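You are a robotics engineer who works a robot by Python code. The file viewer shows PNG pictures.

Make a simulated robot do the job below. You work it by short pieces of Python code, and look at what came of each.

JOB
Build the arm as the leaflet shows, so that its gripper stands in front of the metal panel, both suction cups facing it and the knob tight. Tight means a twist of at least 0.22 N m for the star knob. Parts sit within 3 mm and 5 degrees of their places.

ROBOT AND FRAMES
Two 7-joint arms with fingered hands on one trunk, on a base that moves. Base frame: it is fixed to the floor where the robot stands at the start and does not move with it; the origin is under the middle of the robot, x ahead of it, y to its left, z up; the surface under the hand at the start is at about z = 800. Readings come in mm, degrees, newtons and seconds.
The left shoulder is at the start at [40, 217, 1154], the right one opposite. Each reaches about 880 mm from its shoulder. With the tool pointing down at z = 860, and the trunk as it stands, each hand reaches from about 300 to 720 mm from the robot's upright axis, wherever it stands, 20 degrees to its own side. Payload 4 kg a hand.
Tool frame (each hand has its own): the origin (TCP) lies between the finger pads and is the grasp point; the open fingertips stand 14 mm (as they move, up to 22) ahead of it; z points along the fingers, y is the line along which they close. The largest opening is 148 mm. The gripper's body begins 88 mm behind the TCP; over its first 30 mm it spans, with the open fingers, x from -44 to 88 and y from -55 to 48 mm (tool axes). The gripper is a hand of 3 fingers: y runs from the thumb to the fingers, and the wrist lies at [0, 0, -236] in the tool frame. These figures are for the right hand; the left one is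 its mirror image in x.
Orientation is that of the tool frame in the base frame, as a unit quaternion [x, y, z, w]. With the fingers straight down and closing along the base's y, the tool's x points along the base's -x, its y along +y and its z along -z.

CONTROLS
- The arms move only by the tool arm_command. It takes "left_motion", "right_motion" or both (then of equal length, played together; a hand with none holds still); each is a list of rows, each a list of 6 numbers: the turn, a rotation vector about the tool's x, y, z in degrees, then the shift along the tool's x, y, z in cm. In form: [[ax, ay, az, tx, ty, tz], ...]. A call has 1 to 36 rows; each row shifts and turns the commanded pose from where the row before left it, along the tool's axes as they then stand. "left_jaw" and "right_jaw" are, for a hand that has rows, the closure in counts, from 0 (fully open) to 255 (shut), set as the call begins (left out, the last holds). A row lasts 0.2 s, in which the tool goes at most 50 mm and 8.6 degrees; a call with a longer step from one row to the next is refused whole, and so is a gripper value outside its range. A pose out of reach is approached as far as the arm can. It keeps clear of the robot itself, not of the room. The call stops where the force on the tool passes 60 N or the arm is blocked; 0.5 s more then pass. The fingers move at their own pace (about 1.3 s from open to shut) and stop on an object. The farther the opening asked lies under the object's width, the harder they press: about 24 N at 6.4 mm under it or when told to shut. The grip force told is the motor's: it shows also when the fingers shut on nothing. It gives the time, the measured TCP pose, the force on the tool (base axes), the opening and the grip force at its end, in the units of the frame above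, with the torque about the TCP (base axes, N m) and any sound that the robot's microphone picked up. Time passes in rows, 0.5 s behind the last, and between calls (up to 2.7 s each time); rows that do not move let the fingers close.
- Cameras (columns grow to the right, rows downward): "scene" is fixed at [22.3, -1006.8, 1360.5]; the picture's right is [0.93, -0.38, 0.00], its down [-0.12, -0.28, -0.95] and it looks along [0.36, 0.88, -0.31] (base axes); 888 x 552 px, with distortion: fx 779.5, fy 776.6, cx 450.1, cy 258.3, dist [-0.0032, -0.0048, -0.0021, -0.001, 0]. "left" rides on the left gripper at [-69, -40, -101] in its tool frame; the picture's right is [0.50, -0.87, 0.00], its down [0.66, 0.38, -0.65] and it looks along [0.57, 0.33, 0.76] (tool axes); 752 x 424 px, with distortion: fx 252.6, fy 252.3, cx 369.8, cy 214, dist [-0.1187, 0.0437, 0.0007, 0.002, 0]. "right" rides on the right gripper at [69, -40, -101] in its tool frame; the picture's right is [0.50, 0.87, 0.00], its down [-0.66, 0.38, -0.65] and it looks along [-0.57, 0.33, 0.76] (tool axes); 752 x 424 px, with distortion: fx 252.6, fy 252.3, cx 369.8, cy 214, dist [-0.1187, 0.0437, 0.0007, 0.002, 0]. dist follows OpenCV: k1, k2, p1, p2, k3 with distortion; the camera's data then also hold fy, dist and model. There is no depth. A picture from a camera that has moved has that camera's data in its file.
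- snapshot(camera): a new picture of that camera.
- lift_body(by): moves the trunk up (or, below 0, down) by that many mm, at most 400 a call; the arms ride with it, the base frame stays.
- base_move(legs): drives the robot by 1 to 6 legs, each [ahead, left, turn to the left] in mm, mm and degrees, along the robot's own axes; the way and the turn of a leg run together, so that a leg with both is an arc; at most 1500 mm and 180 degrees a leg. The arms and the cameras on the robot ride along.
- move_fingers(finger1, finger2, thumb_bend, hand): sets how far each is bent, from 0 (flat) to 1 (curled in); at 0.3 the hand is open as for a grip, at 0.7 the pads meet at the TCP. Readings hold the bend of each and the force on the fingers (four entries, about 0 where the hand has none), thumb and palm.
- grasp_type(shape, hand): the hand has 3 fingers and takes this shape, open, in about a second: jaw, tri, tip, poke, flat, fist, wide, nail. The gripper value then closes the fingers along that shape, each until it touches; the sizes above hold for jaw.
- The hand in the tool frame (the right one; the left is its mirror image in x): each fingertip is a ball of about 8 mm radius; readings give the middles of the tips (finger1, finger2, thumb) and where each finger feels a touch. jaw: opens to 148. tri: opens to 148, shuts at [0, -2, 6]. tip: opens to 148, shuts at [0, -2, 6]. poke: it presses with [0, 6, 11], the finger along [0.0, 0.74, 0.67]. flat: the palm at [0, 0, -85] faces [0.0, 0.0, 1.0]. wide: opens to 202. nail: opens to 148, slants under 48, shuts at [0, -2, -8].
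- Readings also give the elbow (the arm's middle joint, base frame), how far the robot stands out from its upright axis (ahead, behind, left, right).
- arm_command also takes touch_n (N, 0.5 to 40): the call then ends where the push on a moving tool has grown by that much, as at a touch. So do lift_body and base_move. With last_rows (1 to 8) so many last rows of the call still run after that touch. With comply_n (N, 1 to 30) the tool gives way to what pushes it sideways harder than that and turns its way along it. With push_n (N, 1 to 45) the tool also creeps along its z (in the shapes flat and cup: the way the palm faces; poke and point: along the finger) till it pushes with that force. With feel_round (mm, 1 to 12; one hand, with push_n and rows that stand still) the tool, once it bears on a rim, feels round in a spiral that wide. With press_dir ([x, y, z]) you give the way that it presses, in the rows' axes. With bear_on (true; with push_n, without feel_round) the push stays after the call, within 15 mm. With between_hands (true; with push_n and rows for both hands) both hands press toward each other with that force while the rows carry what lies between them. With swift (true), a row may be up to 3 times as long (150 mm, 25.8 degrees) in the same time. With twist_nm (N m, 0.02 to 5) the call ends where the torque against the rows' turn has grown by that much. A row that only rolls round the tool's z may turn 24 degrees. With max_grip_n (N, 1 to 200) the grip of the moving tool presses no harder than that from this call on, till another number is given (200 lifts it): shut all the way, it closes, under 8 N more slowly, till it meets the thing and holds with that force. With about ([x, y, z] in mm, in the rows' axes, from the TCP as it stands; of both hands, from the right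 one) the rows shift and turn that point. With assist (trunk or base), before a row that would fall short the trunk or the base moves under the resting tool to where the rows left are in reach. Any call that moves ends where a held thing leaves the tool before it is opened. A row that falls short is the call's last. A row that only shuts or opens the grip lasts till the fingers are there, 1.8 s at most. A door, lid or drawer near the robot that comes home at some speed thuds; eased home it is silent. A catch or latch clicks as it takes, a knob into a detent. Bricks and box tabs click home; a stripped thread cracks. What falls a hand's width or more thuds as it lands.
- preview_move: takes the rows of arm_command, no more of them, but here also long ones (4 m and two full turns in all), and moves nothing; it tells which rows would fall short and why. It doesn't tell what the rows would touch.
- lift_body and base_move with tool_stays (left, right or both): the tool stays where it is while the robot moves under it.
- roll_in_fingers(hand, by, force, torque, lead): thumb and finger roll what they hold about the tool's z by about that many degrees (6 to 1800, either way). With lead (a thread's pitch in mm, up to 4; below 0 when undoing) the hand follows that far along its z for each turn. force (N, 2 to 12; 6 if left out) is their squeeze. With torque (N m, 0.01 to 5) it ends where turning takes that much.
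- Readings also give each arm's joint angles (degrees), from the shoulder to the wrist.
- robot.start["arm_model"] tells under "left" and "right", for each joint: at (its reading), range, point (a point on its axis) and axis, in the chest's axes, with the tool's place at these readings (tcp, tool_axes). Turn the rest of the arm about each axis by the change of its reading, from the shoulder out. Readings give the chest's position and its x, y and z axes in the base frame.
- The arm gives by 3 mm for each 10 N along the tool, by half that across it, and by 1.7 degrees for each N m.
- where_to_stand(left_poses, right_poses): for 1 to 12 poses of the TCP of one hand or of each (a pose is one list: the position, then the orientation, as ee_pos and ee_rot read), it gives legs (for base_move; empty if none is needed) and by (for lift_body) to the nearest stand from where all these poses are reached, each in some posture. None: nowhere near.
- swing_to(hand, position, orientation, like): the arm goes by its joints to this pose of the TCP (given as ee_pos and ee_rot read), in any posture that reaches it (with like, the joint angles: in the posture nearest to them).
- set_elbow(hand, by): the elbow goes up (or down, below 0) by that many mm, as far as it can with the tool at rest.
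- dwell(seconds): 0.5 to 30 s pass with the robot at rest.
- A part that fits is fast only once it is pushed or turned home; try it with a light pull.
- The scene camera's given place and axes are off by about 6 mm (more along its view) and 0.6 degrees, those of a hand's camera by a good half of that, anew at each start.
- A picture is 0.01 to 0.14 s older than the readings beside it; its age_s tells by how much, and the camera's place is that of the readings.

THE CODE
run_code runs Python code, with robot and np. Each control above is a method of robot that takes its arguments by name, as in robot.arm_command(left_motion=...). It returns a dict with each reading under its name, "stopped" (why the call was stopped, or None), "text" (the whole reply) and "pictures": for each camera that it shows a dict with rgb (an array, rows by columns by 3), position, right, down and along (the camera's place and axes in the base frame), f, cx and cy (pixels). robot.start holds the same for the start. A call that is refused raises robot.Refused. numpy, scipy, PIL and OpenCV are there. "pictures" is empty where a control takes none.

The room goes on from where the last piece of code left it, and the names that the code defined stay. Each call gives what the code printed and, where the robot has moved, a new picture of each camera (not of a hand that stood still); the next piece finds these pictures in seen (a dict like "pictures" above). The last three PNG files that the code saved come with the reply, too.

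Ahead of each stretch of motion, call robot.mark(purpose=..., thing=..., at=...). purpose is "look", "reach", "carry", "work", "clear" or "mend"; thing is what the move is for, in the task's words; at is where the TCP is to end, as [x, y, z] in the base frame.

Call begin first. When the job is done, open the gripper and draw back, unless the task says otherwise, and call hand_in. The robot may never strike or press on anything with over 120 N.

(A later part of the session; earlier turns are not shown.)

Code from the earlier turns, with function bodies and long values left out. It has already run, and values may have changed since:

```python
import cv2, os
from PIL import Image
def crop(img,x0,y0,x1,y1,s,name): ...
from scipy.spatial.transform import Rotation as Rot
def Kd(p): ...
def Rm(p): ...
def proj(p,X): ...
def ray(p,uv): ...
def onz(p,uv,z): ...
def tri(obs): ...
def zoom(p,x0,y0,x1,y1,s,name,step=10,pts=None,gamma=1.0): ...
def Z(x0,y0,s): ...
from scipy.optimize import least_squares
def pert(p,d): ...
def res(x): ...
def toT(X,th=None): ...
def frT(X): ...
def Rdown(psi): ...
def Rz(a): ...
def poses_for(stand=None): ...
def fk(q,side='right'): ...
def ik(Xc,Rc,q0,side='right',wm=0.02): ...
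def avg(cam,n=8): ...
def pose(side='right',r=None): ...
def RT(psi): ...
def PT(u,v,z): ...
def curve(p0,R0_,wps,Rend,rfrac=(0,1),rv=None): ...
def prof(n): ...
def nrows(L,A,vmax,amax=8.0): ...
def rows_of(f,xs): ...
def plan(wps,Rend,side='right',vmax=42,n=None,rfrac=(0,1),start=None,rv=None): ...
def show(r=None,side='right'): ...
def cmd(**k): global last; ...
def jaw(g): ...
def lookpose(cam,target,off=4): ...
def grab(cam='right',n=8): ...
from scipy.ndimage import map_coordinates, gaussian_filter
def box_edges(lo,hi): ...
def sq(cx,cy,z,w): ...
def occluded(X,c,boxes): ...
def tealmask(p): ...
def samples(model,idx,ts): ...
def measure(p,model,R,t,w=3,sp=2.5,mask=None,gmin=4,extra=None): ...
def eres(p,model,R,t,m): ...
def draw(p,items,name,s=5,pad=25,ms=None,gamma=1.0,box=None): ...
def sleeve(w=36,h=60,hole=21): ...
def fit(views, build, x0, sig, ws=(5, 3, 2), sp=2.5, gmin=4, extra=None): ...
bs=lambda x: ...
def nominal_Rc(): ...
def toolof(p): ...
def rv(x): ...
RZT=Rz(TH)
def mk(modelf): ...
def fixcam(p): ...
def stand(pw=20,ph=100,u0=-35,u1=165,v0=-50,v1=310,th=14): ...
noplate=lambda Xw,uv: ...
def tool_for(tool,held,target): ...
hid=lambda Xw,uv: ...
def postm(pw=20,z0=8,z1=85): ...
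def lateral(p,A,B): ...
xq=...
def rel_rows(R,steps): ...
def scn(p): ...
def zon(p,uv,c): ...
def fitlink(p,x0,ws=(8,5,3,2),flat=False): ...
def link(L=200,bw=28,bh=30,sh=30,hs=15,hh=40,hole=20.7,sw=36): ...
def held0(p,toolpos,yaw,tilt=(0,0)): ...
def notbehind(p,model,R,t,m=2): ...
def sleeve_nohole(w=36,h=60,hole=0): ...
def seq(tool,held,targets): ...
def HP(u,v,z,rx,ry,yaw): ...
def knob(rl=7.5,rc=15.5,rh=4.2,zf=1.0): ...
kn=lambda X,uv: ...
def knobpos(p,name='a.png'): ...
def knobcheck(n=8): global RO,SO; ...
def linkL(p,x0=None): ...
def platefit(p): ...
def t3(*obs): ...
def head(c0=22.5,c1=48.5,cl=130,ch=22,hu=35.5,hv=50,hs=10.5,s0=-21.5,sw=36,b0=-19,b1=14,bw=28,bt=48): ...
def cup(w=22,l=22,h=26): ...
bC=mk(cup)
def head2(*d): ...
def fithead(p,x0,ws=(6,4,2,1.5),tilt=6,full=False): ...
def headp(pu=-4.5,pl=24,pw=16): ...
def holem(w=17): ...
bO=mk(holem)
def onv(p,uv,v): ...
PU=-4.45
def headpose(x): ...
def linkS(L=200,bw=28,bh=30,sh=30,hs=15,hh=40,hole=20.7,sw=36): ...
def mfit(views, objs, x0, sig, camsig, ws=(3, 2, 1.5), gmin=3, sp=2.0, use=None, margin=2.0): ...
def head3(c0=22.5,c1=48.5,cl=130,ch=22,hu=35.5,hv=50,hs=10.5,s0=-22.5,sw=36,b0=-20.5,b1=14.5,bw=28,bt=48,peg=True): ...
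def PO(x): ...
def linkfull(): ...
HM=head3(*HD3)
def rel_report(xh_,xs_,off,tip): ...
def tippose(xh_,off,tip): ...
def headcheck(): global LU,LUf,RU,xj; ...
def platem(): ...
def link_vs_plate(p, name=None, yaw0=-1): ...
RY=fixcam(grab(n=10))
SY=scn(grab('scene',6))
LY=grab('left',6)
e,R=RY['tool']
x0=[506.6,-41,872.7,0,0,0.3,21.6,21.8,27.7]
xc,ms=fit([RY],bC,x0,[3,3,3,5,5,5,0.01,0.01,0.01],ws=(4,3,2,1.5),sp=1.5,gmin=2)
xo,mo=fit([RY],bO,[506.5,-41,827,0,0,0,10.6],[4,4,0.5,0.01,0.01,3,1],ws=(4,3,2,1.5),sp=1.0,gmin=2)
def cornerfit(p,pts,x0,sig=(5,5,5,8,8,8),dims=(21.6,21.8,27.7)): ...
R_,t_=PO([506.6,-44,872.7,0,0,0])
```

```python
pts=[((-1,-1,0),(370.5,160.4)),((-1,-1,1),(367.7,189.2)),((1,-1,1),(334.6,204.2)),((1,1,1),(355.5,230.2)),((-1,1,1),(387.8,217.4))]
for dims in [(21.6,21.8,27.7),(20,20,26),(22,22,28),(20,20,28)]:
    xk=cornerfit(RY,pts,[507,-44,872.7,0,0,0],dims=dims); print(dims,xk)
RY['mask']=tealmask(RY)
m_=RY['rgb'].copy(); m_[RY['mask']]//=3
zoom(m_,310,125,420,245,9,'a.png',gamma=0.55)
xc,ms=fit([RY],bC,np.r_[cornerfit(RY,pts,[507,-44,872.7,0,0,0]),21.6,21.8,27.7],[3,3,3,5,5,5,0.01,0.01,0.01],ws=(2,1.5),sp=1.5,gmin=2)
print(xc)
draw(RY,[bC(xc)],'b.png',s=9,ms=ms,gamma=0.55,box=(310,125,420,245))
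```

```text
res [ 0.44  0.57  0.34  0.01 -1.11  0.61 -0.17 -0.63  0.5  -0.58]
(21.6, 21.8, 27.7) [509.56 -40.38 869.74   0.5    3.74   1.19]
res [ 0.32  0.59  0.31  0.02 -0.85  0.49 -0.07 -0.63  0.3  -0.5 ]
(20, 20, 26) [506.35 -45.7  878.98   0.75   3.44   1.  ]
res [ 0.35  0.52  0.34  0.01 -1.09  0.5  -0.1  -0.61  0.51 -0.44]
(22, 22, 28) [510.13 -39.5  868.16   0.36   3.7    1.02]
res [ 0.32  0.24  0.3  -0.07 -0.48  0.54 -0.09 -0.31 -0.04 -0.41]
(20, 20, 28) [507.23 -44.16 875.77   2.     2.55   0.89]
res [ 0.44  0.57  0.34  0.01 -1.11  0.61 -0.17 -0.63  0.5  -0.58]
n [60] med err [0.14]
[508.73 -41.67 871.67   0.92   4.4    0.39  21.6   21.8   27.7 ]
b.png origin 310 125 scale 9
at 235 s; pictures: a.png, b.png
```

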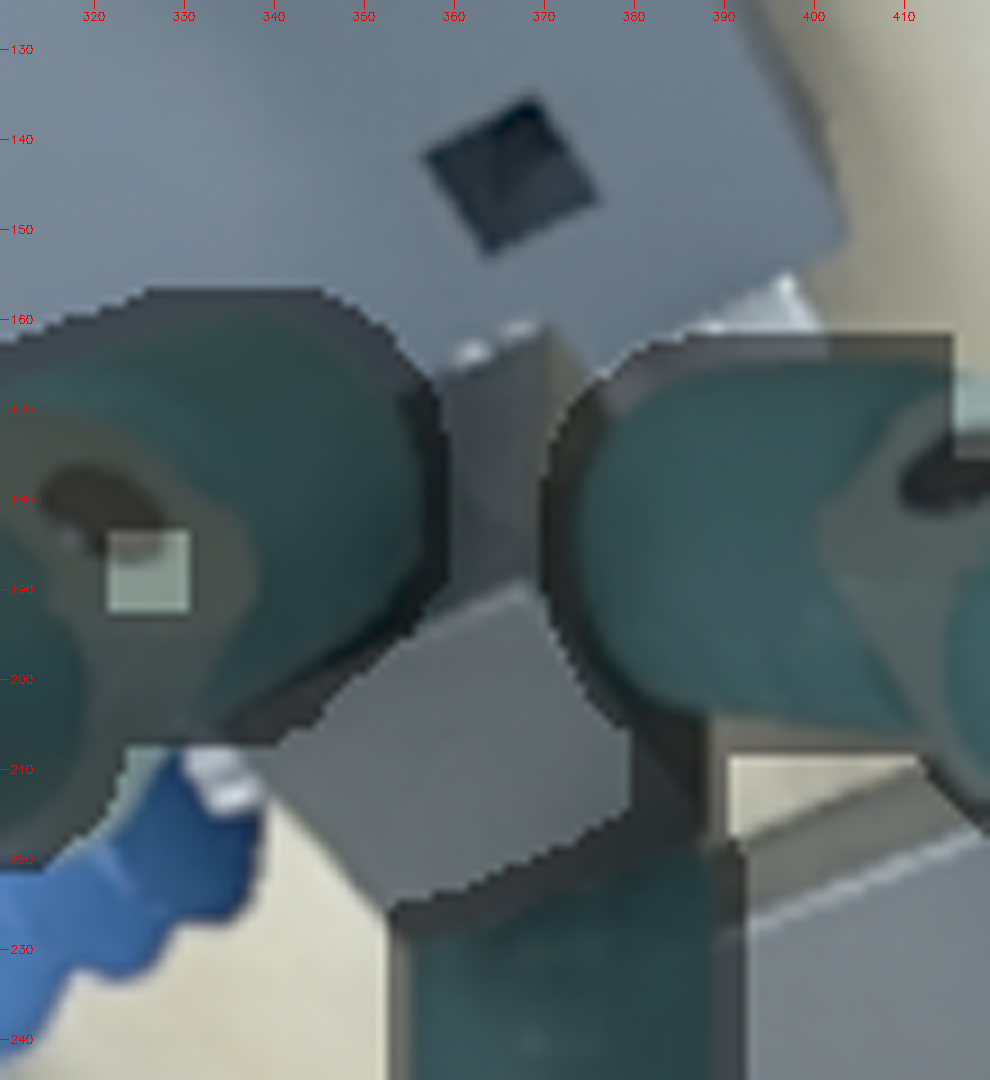

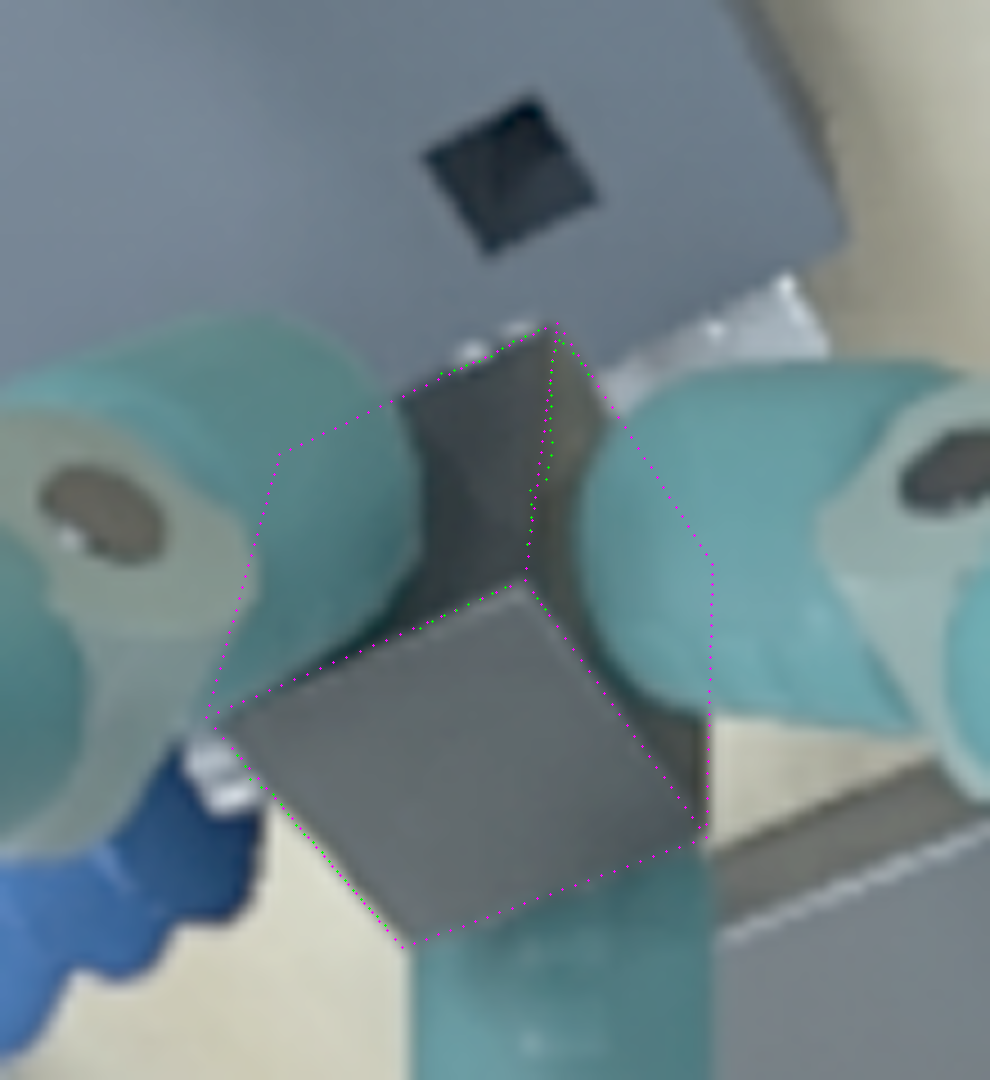

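```python
def tight(p,d=3):
    hsv=cv2.cvtColor(p['rgb'],cv2.COLOR_RGB2HSV)
    m=((hsv[...,0]>75)&(hsv[...,0]<99)&(hsv[...,1]>75)&(hsv[...,2]>55)).astype(np.uint8)
    m=cv2.morphologyEx(m,cv2.MORPH_OPEN,np.ones((3,3),np.uint8))
    return cv2.dilate(m,np.ones((d,d),np.uint8))>0
def cupmask(p):
    # fingers that stand in front of the holder (left and right); the third one is behind it
    m=tight(p,5); m[205:,350:395]=False; m[:,:332]|=(np.arange(m.shape[0])<207)[:,None]
    return m
def linimg(p):
    return gaussian_filter(255*(p['rgb']/255.)**2.2,(0.5,0.5,0))
RY['mask']=cupmask(RY)
m_=RY['rgb'].copy(); m_[RY['mask']]//=3
zoom(m_,310,125,420,245,9,'a.png',gamma=0.55)
RY.pop('lin',None)
for sig in ([3,3,3,5,5,5,0.01,0.01,0.01],[3,3,0.01,5,5,5,1,1,1]):
    x_=xc.copy(); 
    if sig[2]<1: x_[:3]=[508.2,-42.3,872.7]
    x1,ms=fit([RY],bC,x_,sig,ws=(2,1.5),sp=1.0,gmin=2); print(x1)
draw(RY,[bC(x1)],'b.png',s=9,ms=ms,gamma=0.55,box=(310,125,420,245))
def cupP(w=21.6,l=21.8,h=27.7,pw=10,pl=16):
    m=cup(w,l,h); pb=((-pw/2,-pw/2,-pl),(pw/2,pw/2,0))
    return dict(B=m['B']+[pb],E=m['E']+[e for e in box_edges(*pb) if e[0][2]<0 or e[1][2]<0])
draw(SY,[(cupP(),)+PO(x1[:6])],'c.png',s=14,gamma=0.7,box=(440,280,510,335))
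```

```text
n [182] med err [0.15]
[508.58 -41.92 872.21   0.78   4.01   0.79  21.6   21.8   27.7 ]
n [182] med err [0.16]
[508.4  -42.22 872.7    0.87   3.92   0.76  21.49  21.68  27.68]
b.png origin 310 125 scale 9
c.png origin 440 280 scale 14
at 235 s; pictures: a.png, b.png, c.png
```

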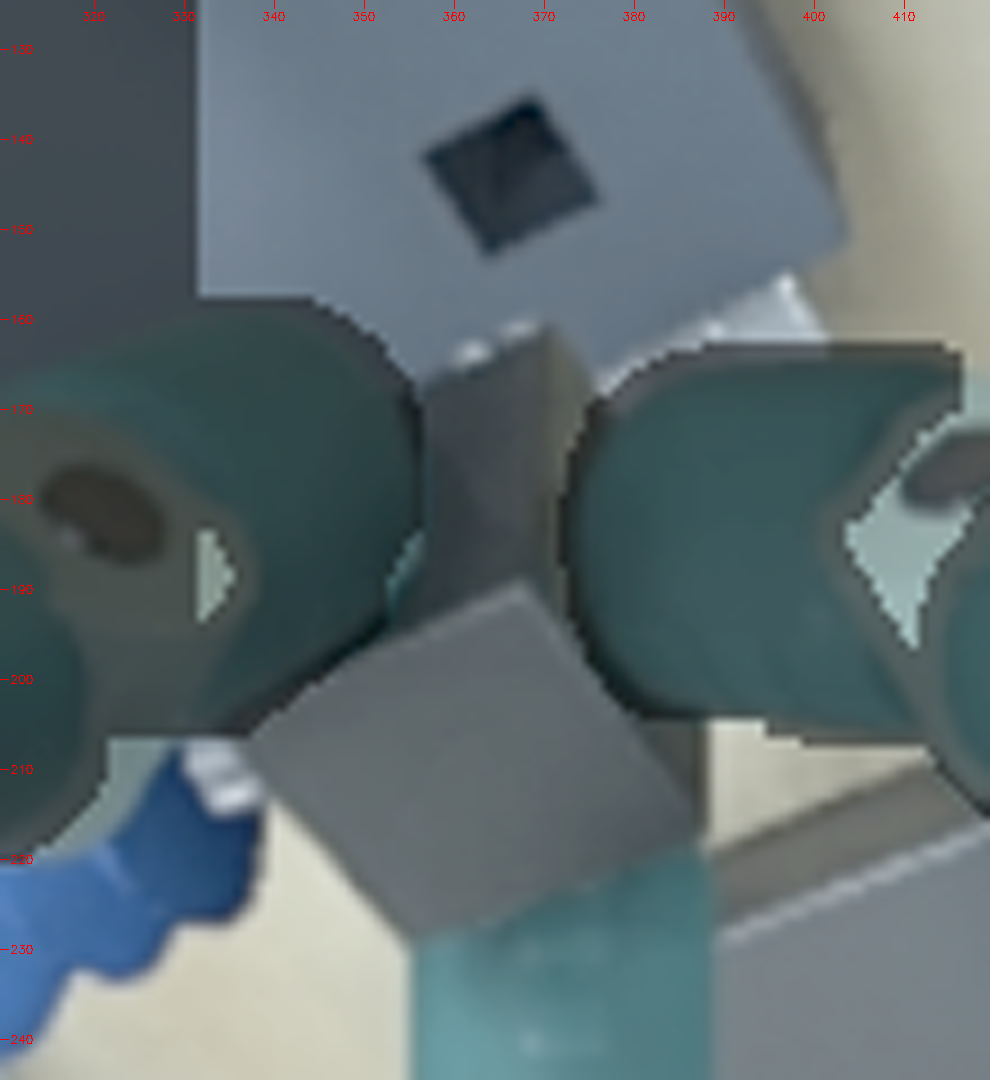

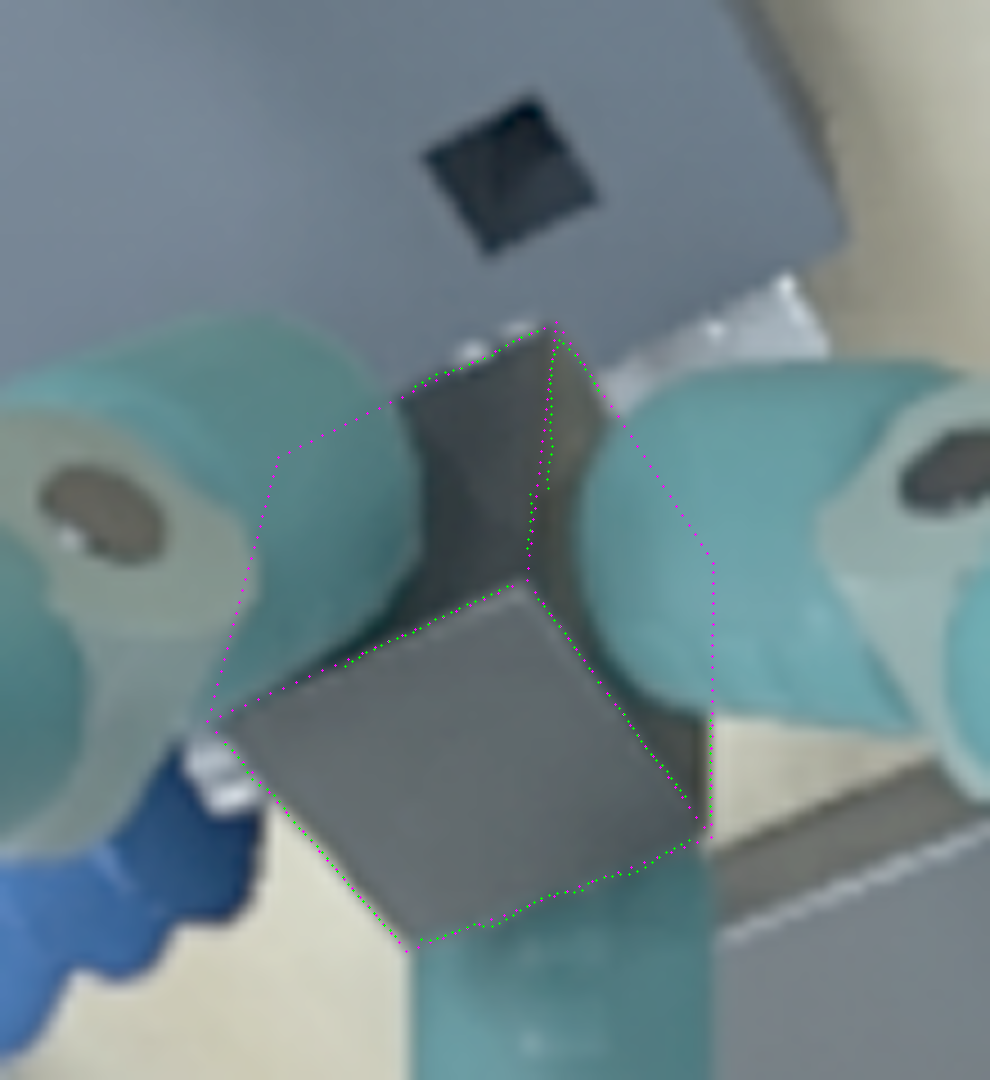

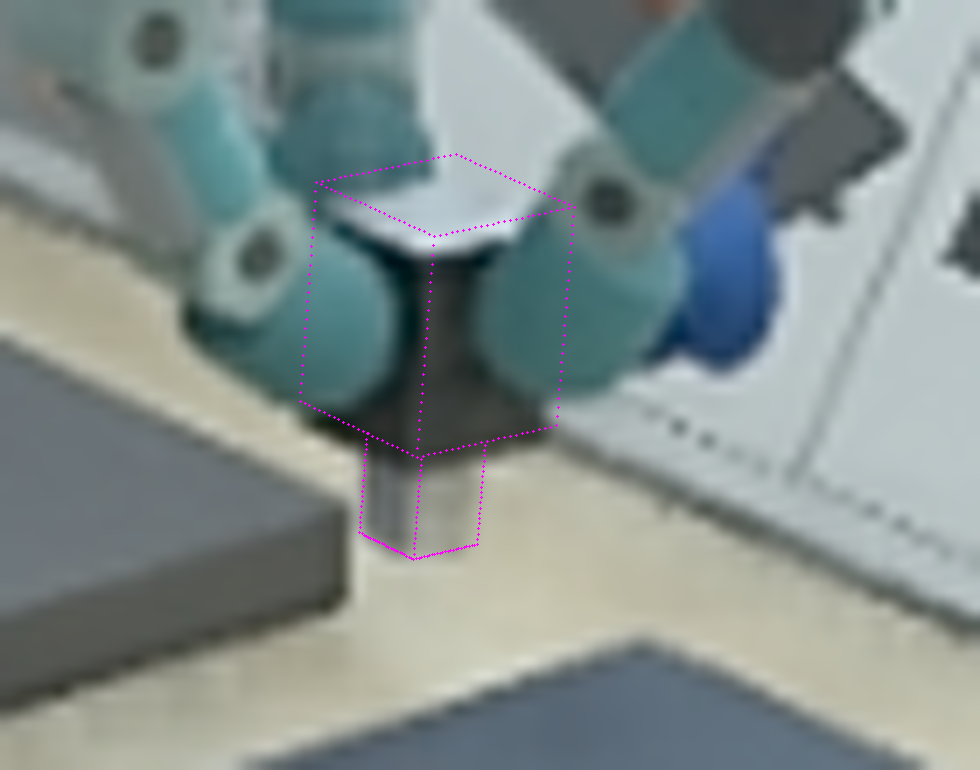

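```python
xcup=np.r_[508.55,-41.95,872.2,0.8,4.0,0.75]
tool0=RY['tool']; held0=PO(xcup)
cin=(tool0[1].T@held0[0], tool0[1].T@(held0[1]-tool0[0])); print('cup in tool',cin[1])
eT,RTg=tool_for(tool0,held0,HP(450.3,351.3,960,0,0,1.1)); print(toT(eT))
rows=plan([PT(490,-20,985),PT(446,110,1015),PT(440,260,1015),PT(444,345,1010),eT],RTg,start=tool0,vmax=44,rfrac=(0.1,0.9)); print(len(rows))
print(robot.preview_move(right_motion=rows)['text'])
f,L,A=curve(tool0[0],tool0[1],[PT(490,-20,985),PT(446,110,1015),PT(440,260,1015),PT(444,345,1010),eT],RTg)
print(np.round(toT(np.array([f(x)[0] for x in prof(len(rows))]))))
```

```text
cup in tool [-4.64 -1.91 24.76]
[443.69 350.91 984.38]
14
every row is in reach
right fingertips at the last pose, as now bent (base frame): [[314.0, 459.0, 979.0], [327.0, 482.0, 979.0], [337.0, 450.0, 981.0]]
[[ 504.  -43.  897.]
 [ 501.  -39.  912.]
 [ 496.  -31.  943.]
 [ 488.  -11.  977.]
 [ 476.   22.  995.]
 [ 463.   60. 1003.]
 [ 453.   98. 1010.]
 [ 447.  138. 1014.]
 [ 443.  178. 1015.]
 [ 442.  218. 1015.]
 [ 441.  259. 1014.]
 [ 442.  299. 1013.]
 [ 443.  333. 1011.]
 [ 444.  348.  996.]
 [ 444.  351.  984.]]
at 235 s; pictures: scene
```

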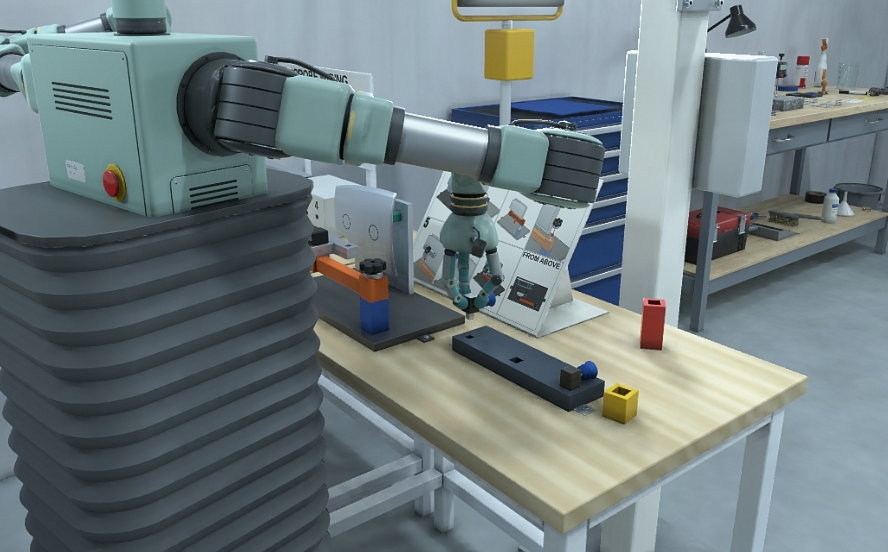

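```python
robot.mark(purpose='carry',thing='suction cup',at=[float(a) for a in eT])
cmd(right_motion=rows)
RA=fixcam(grab(n=10)); LA=grab('left',10)
print(toT(RA['tool'][0]))
zoom(RA,270,90,470,260,6,'a.png',gamma=0.7,step=20)
zoom(LA,350,90,470,210,9,'b.png',gamma=0.8)
```

```text
t 238.4 stopped None | T [443.  353.6 985.3] psi 120.66 tilt(u,v) 4.03 -0.89 | F [ 0.3 -0.4 -0.3] M [0.02, 0.02, -0.01] gap 19.7 grip 7.1
   tips [[9.4, 5.4, 5.2], [-16.8, 10.3, 5.0], [0.0, -17.5, 5.2]] ff [4.0, 6.1, 0.0, 0.0, 5.4, 0.0] q [85.9, -14.0, -88.5, 75.0, -135.8, 113.5, 122.4] chest [18.6, 108.0, 1243.1] base [17.8, 100.2, 28.1]
   > right_touch: [[3.3, 2.0, 5.8], [-13.4, 5.2, 5.3], [-2.9, -13.6, 5.8]]
   > right joints allow a turn about the tool's z of: [60.0, -300.0]
[444.65 353.74 985.19]
at 238 s; pictures: scene, right, a.png, b.png
```

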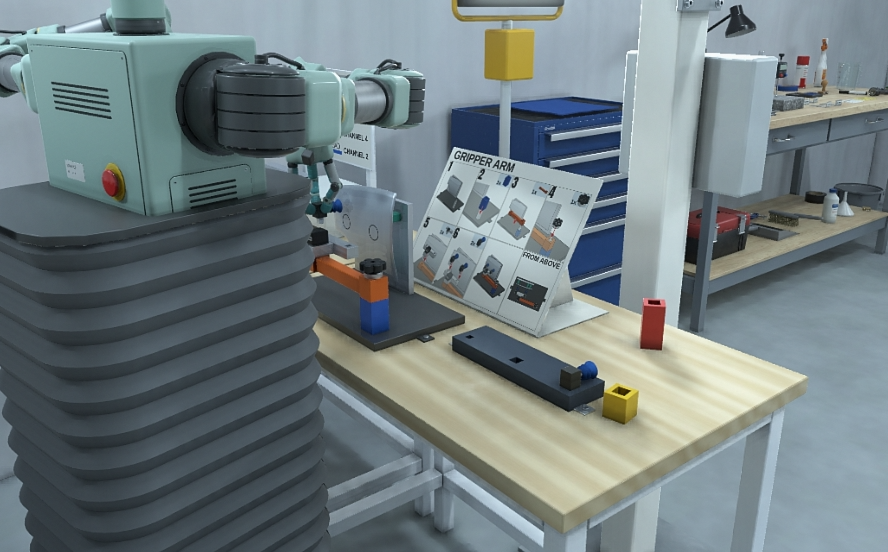

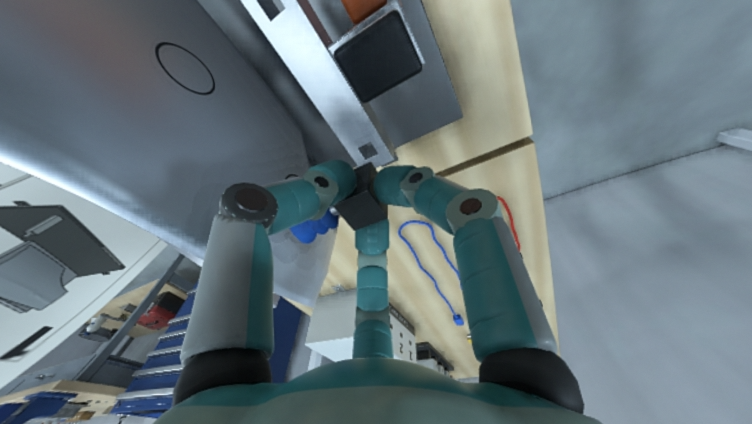

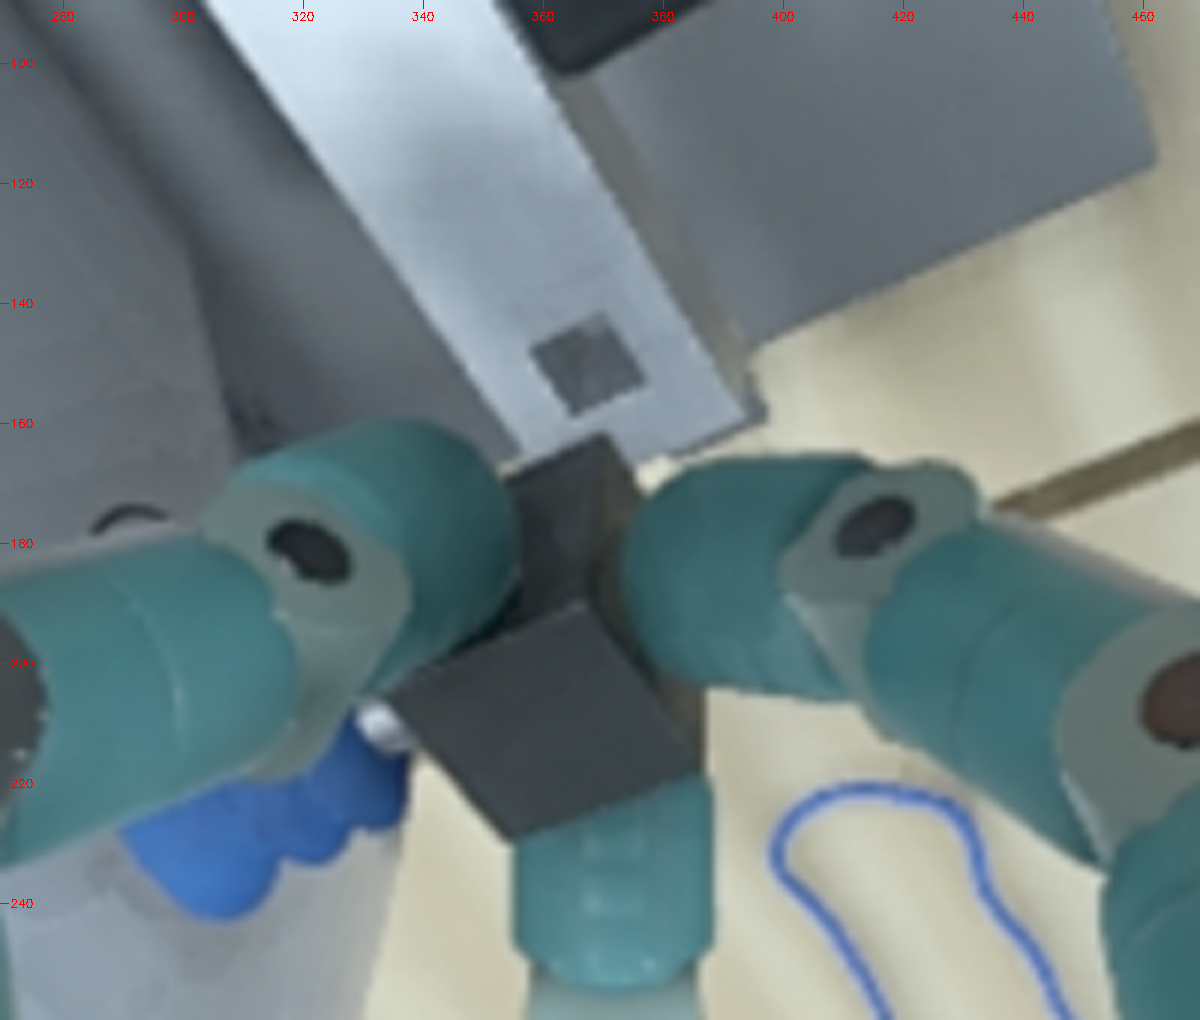

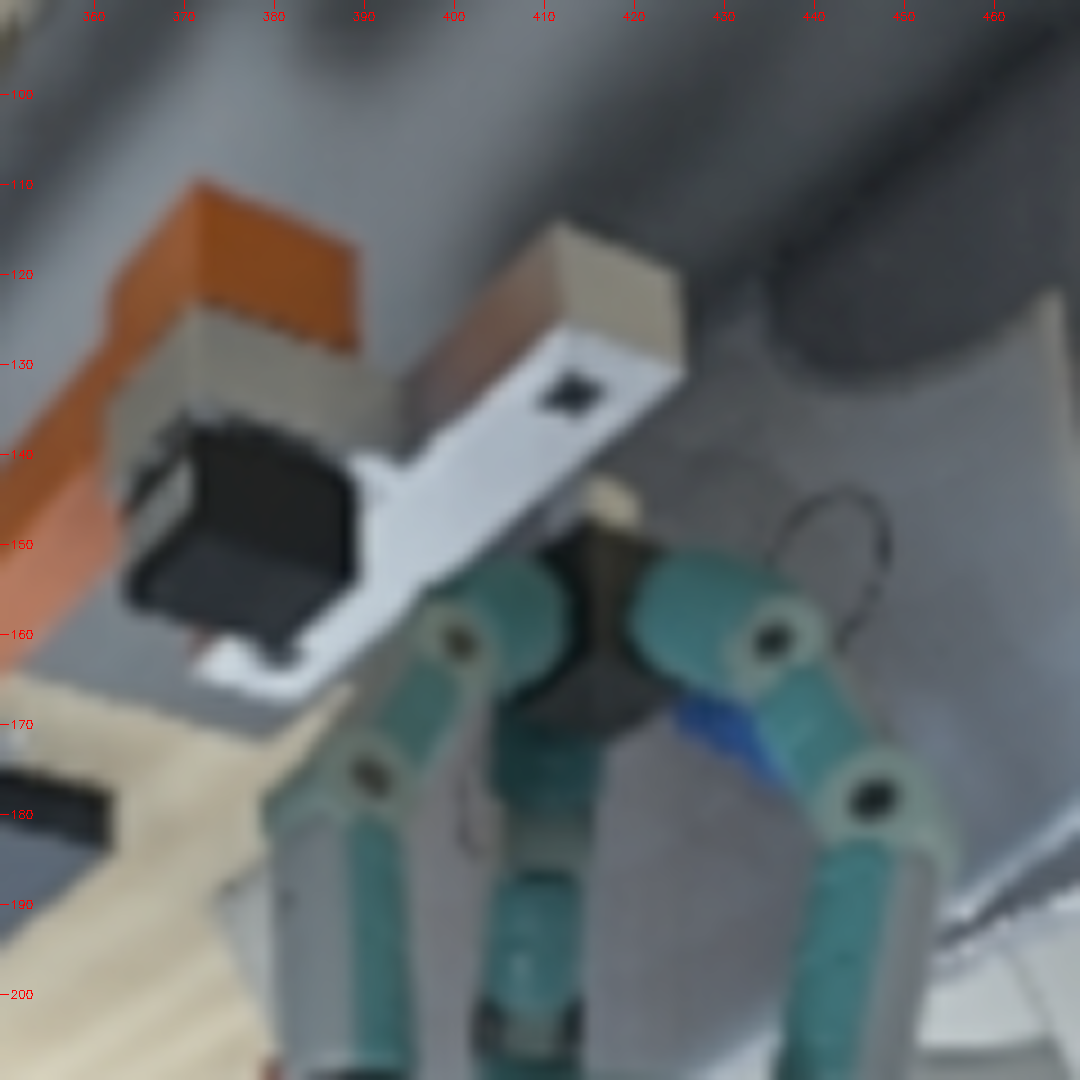

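```python
CP=cupP(pw=9.8,pl=15)
CPL=dict(B=CP['B'],E=[e for e in CP['E'] if max(e[0][2],e[1][2])<=0 and True]+[e for e in CP['E'] if min(e[0][2],e[1][2])>20])
CPR=dict(B=CP['B'],E=cup(21.6,21.8,27.7)['E'])
def lmask(p):
    hsv=cv2.cvtColor(p['rgb'],cv2.COLOR_RGB2HSV)
    m=((hsv[...,0]>75)&(hsv[...,0]<99)&(hsv[...,1]>75)&(hsv[...,2]>45)).astype(np.uint8)
    m=cv2.morphologyEx(m,cv2.MORPH_OPEN,np.ones((3,3),np.uint8))
    return cv2.dilate(m,np.ones((3,3),np.uint8))>0
xhead=np.r_[415.9,300.6,904.7,0,0,1.1]
def cupcheck(Rp,Lp,side,xh=None,ws=(3,2,1.5),pics=True,lshift=None):
    global xq,csq,Mq
    e,R=Rp['tool']; Rh=R@cin[0]; th=e+R@cin[1]
    D=RZT.T@Rh; yaw=np.degrees(np.arctan2(D[1,0],D[0,0])); w=np.degrees(Rot.from_matrix(D@Rz(yaw).T).as_rotvec())
    xc0=np.r_[toT(th),w[0],w[1],yaw]
    Rp['mask']=cupmask(Rp); Lq=dict(Lp); Lq['mask']=lmask(Lp); Lq['position']=Lp['position']+(PT(-4,-1,6) if lshift is None else lshift)
    xh=xhead if xh is None else xh
    # head alone in each camera first
    nb=notbehind(Rp,dict(B=[((-14,-14,-16),(14,14,30))]),Rh,th)
    xa,_=fit([Rp],lambda x:(HM,)+PO(x),xh,[4,4,1,0.3,0.3,2],ws=(6,4,2),sp=1.5,gmin=3,extra=nb)
    xb,_=fit([Lq],lambda x:(HM,)+PO(x),xa,[4,4,4,0.1,0.1,0.3],ws=(4,3,2),sp=1.5,gmin=3,extra=notbehind(Lq,dict(B=[((-25,-25,-16),(25,25,60))]),Rh,th))
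    Lq['position']=Lq['position']+PT(*xa[:3])-PT(*xb[:3])
    ob=[lambda x:(CPR,)+PO(x[:6]),lambda x:(HM,)+PO(x[6:12]),lambda x:(CPL,)+PO(x[:6])]
    x,cs,M=mfit([Rp,Lq],ob,np.r_[xc0,xa],[2,2,2,3,3,3,3,3,2,0.3,0.3,1],[(0.001,0.001),(4,0.6)],ws=ws,sp=1.0,gmin=2,use={(0,0),(0,1),(1,1),(1,2)})
    print('prior cup',xc0,'head alone',xa); print(x[:12].reshape(2,6),x[18:])
    Rs,ts=PO(x[6:12]); sock=ts+Rs@[35.5,50*side,21.82]; Rc,tc=PO(x[:6])
    print('socket',toT(sock),'root-socket',Rs.T@(tc-sock),'tip-socket',Rs.T@(tc+Rc@[0,0,-15]-sock),'rel rot',np.degrees(Rot.from_matrix(Rs.T@Rc).as_rotvec()))
    if pics:
        draw(cs[0],[ob[0](x),ob[1](x)],'a.png',s=6,ms=[M[0,0],M[0,1]],gamma=0.7,box=(270,80,440,245))
        draw(cs[1],[ob[2](x),ob[1](x)],'b.png',s=12,ms=[M[1,2],M[1,1]],gamma=0.8,box=(355,105,445,195))
    xq,csq,Mq=x,cs,M
    return (Rc,tc),(Rs,sock)
held,sock=cupcheck(RA,LA,+1)
```

```text
n [203] med err [0.11]
n [100] med err [0.18]
{(0, 0): (199, 0.17), (0, 1): (392, 0.17), (1, 1): (230, 0.14), (1, 2): (70, 0.46)}
prior cup [451.34 354.11 960.83  -0.05  -0.2    1.08] head alone [416.55 299.68 904.54   0.15  -0.19   1.34]
[[451.39 353.87 961.36   0.28   0.58   1.52]
 [416.22 299.76 905.99  -0.38  -0.17   1.37]] [-0.96  3.26 -9.36 -1.15 -0.74  0.04]
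socket [450.45 350.74 927.57] root-socket [ 1.11  2.89 33.81] tip-socket [ 0.91  3.06 18.81] rel rot [0.68 0.74 0.15]
a.png origin 270 80 scale 6
b.png origin 355 105 scale 12
at 238 s; pictures: a.png, b.png
```

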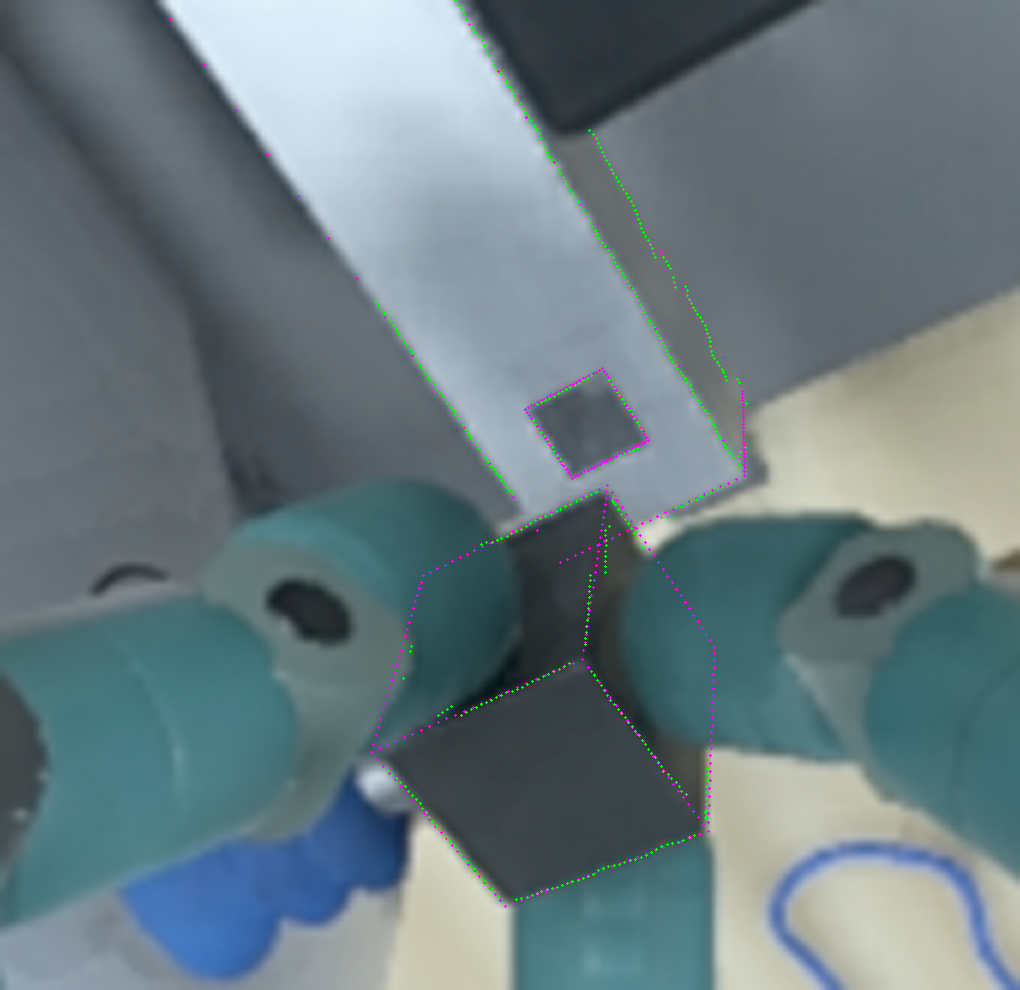

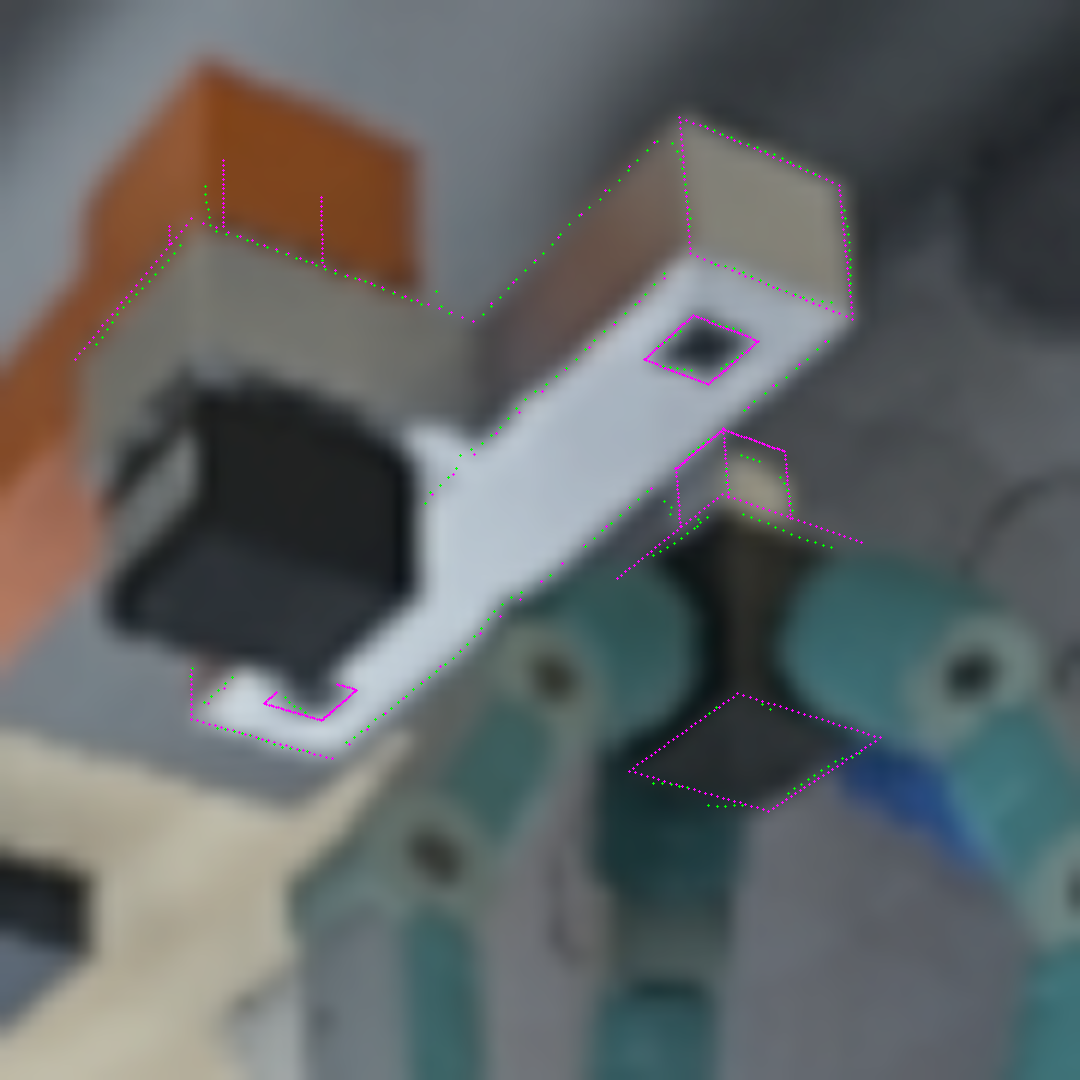

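```python
def lin2(p,g=2.2):
    q=dict(p); a=(p['rgb']/255.)**g
    q['lin']=gaussian_filter(600*a,(0.5,0.5,0)); return q
HM0=HM
HM=dict(B=HM0['B'],E=[e for e in HM0['E'] if min(e[0][2],e[1][2])>=-0.1])
CP=cupP(pw=9.8,pl=13.5); CPL=dict(B=CP['B'],E=[e for e in CP['E'] if max(e[0][2],e[1][2])<=0]+[e for e in CP['E'] if min(e[0][2],e[1][2])>20])
held2,sock2=cupcheck(lin2(RA),lin2(LA),+1)
zoom(LA,400,122,440,162,24,'c.png',gamma=0.9,step=5)
```

```text
n [206] med err [0.12]
n [88] med err [0.24]
{(0, 0): (168, 0.21), (0, 1): (391, 0.17), (1, 1): (223, 0.14), (1, 2): (54, 0.18)}
prior cup [451.34 354.11 960.83  -0.05  -0.2    1.08] head alone [416.84 299.84 903.85   0.06   0.2    1.49]
[[451.69 352.92 962.59  -0.08  -2.31  -1.68]
 [416.32 299.87 905.74  -0.27   0.38   1.5 ]] [-6.13 -1.47 -4.79 -0.41 -0.87  0.62]
socket [450.64 350.89 927.09] root-socket [ 0.87  1.84 35.52] tip-socket [ 1.57  1.87 20.53] rel rot [ 0.2  -2.69 -3.19]
a.png origin 270 80 scale 6
b.png origin 355 105 scale 12
at 238 s; pictures: a.png, b.png, c.png
```

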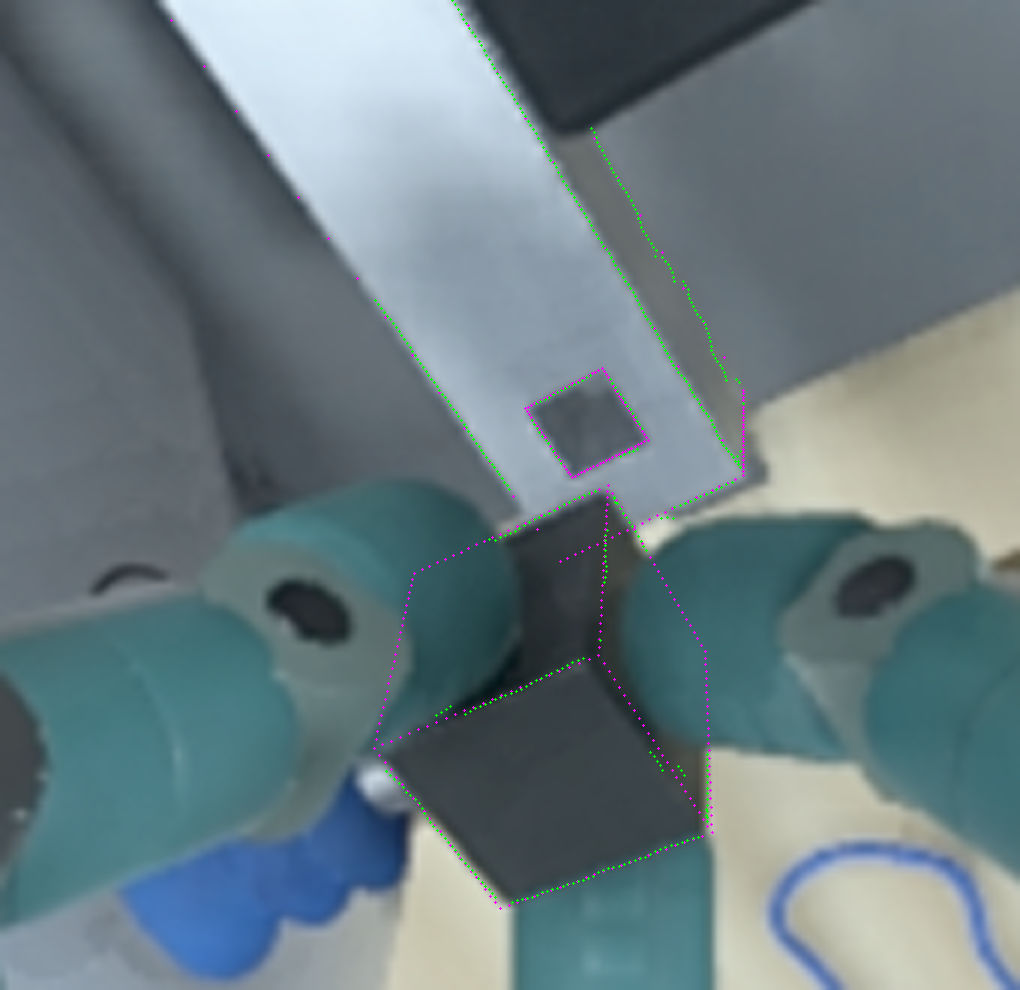

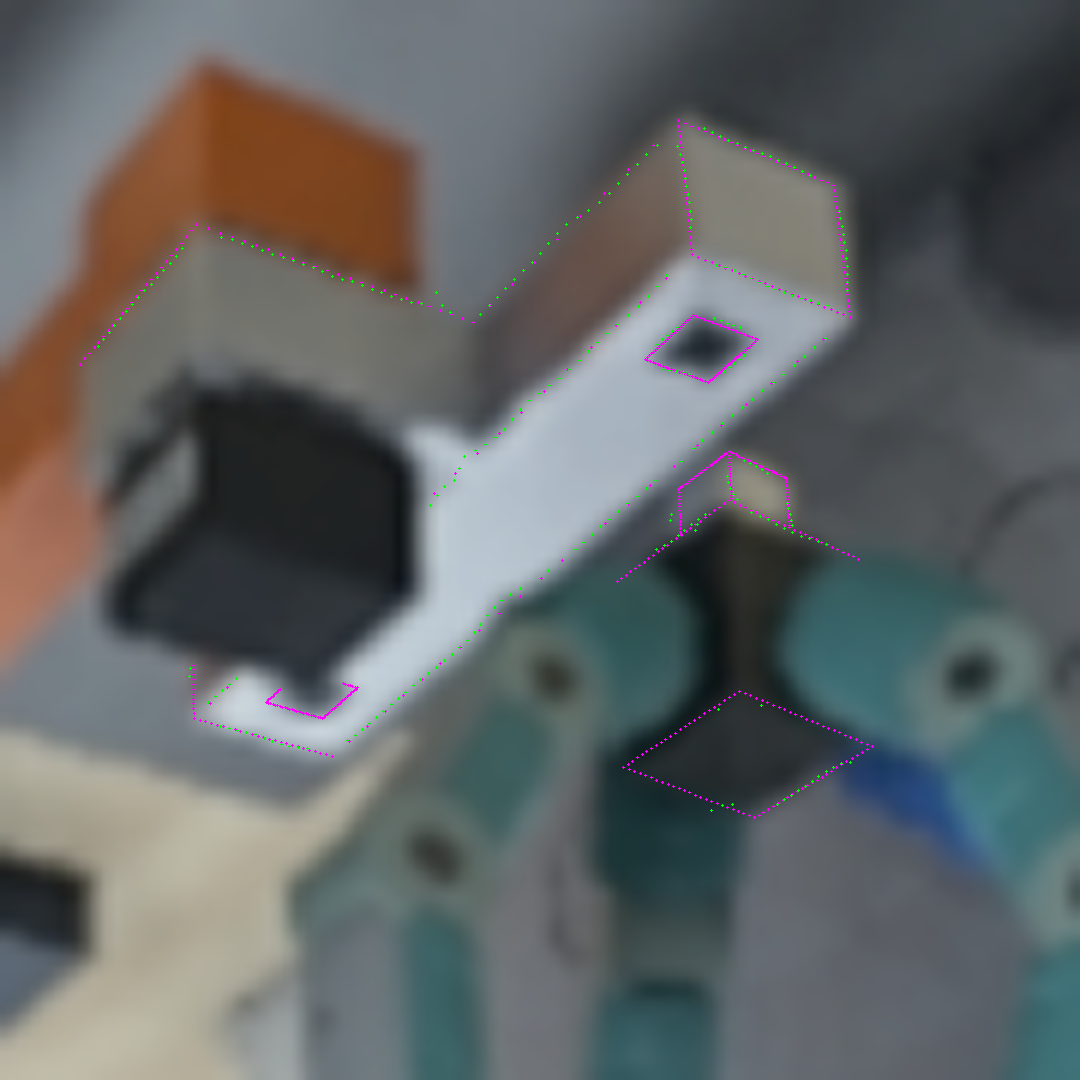

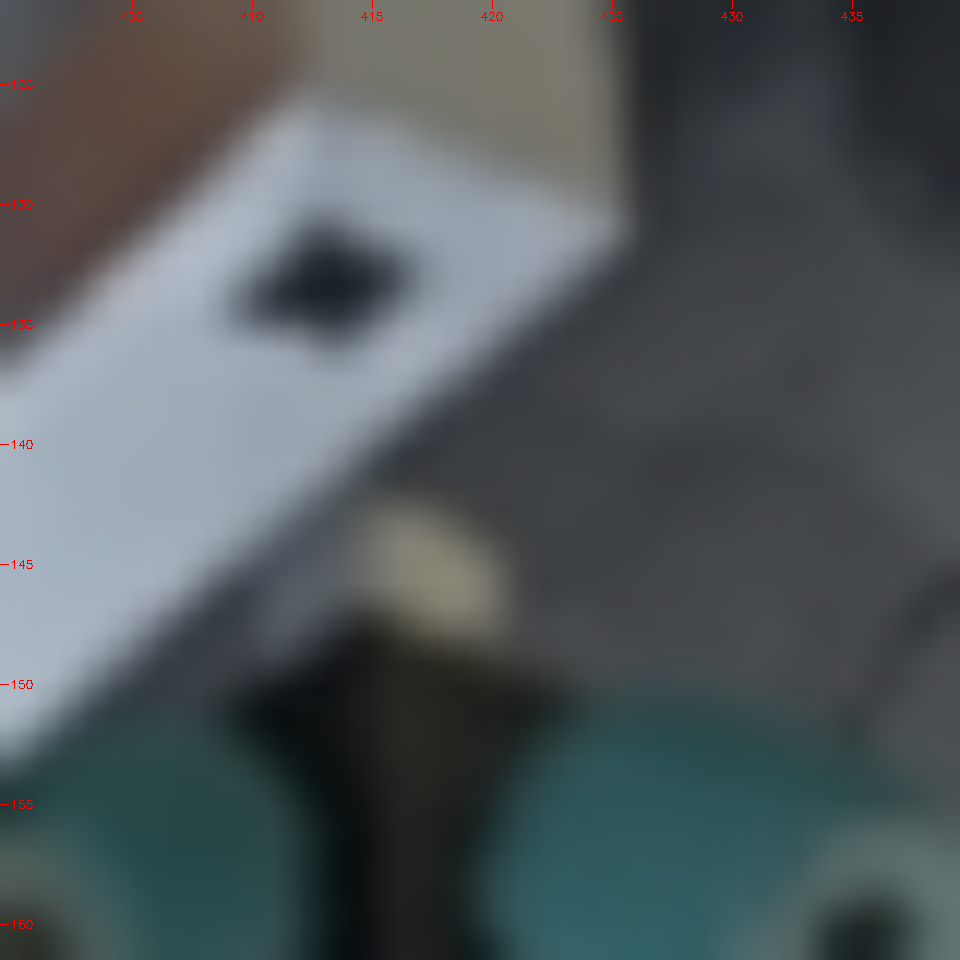

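```python
Rs,ts=sock
heldm=(held[0],ts+Rs@[1.0,2.3,34.8])
tg=[(Rs,ts+Rs@[0.2,0.5,h]) for h in (28,)]+[(Rs,ts+Rs@[0,0,h]) for h in (22,19)]
rows=seq(RA['tool'],heldm,tg); print(np.round(rows,2))
eF,_=tool_for(RA['tool'],heldm,(Rs,ts))
robot.mark(purpose='carry',thing='suction cup',at=[float(a) for a in eF])
cmd(right_motion=rows,touch_n=3)
RB=fixcam(grab(n=10)); LB=grab('left',10); print(toT(RB['tool'][0]))
CP=cupP(pw=9.8,pl=14); CPL=dict(B=CP['B'],E=[e for e in CP['E'] if max(e[0][2],e[1][2])<=0]+[e for e in CP['E'] if min(e[0][2],e[1][2])>20])
held,sock=cupcheck(RB,lin2(LB),+1,xh=np.r_[416.3,299.8,905.5,0,0,1.4])
zoom(LB,395,118,435,158,24,'c.png',gamma=0.9,step=5)
```

```text
[[ 0.96 -0.31  0.11  0.21 -0.05  0.68]
 [ 0.    0.    0.    0.08  0.    0.6 ]
 [ 0.    0.    0.    0.02  0.02  0.3 ]]
t 239.7 stopped None | T [440.4 349.8 969.5] psi 120.63 tilt(u,v) 4.68 -1.50 | F [-1.  -0.1 -1. ] M [0.0, 0.0, 0.0] gap 19.7 grip 7.6
   tips [[9.4, 5.4, 5.2], [-16.8, 10.3, 5.0], [0.0, -17.5, 5.2]] ff [3.9, 5.9, 0.1, 0.0, 5.4, 0.0] q [84.5, -13.8, -90.0, 75.9, -136.9, 112.9, 123.6] chest [18.5, 108.0, 1243.1] base [17.9, 100.2, 28.1]
   > right_touch: [[4.0, 3.3, 6.0], [-14.0, 5.7, 4.5], [-2.5, -12.8, 4.6]]
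   > right joints allow a turn about the tool's z of: [60.0, -300.0]
[443.01 348.57 969.9 ]
n [200] med err [0.15]
n [78] med err [0.23]
{(0, 0): (196, 0.16), (0, 1): (277, 0.14), (1, 1): (182, 0.18), (1, 2): (52, 0.41)}
prior cup [450.   348.61 945.62  -0.79  -0.9    0.95] head alone [416.87 299.43 904.55   0.16  -0.21   1.86]
[[449.53 348.21 946.27  -0.58   0.84   1.11]
 [416.89 299.42 904.16   0.13  -0.01   1.71]] [-1.45  0.6  -4.89 -0.29 -0.5   0.04]
socket [450.87 350.41 926.1 ] root-socket [-1.41 -2.11 20.18] tip-socket [-1.63 -2.29  5.18] rel rot [-0.69  0.87 -0.6 ]
a.png origin 270 80 scale 6
b.png origin 355 105 scale 12
at 240 s; pictures: scene, right, a.png, b.png, c.png
```

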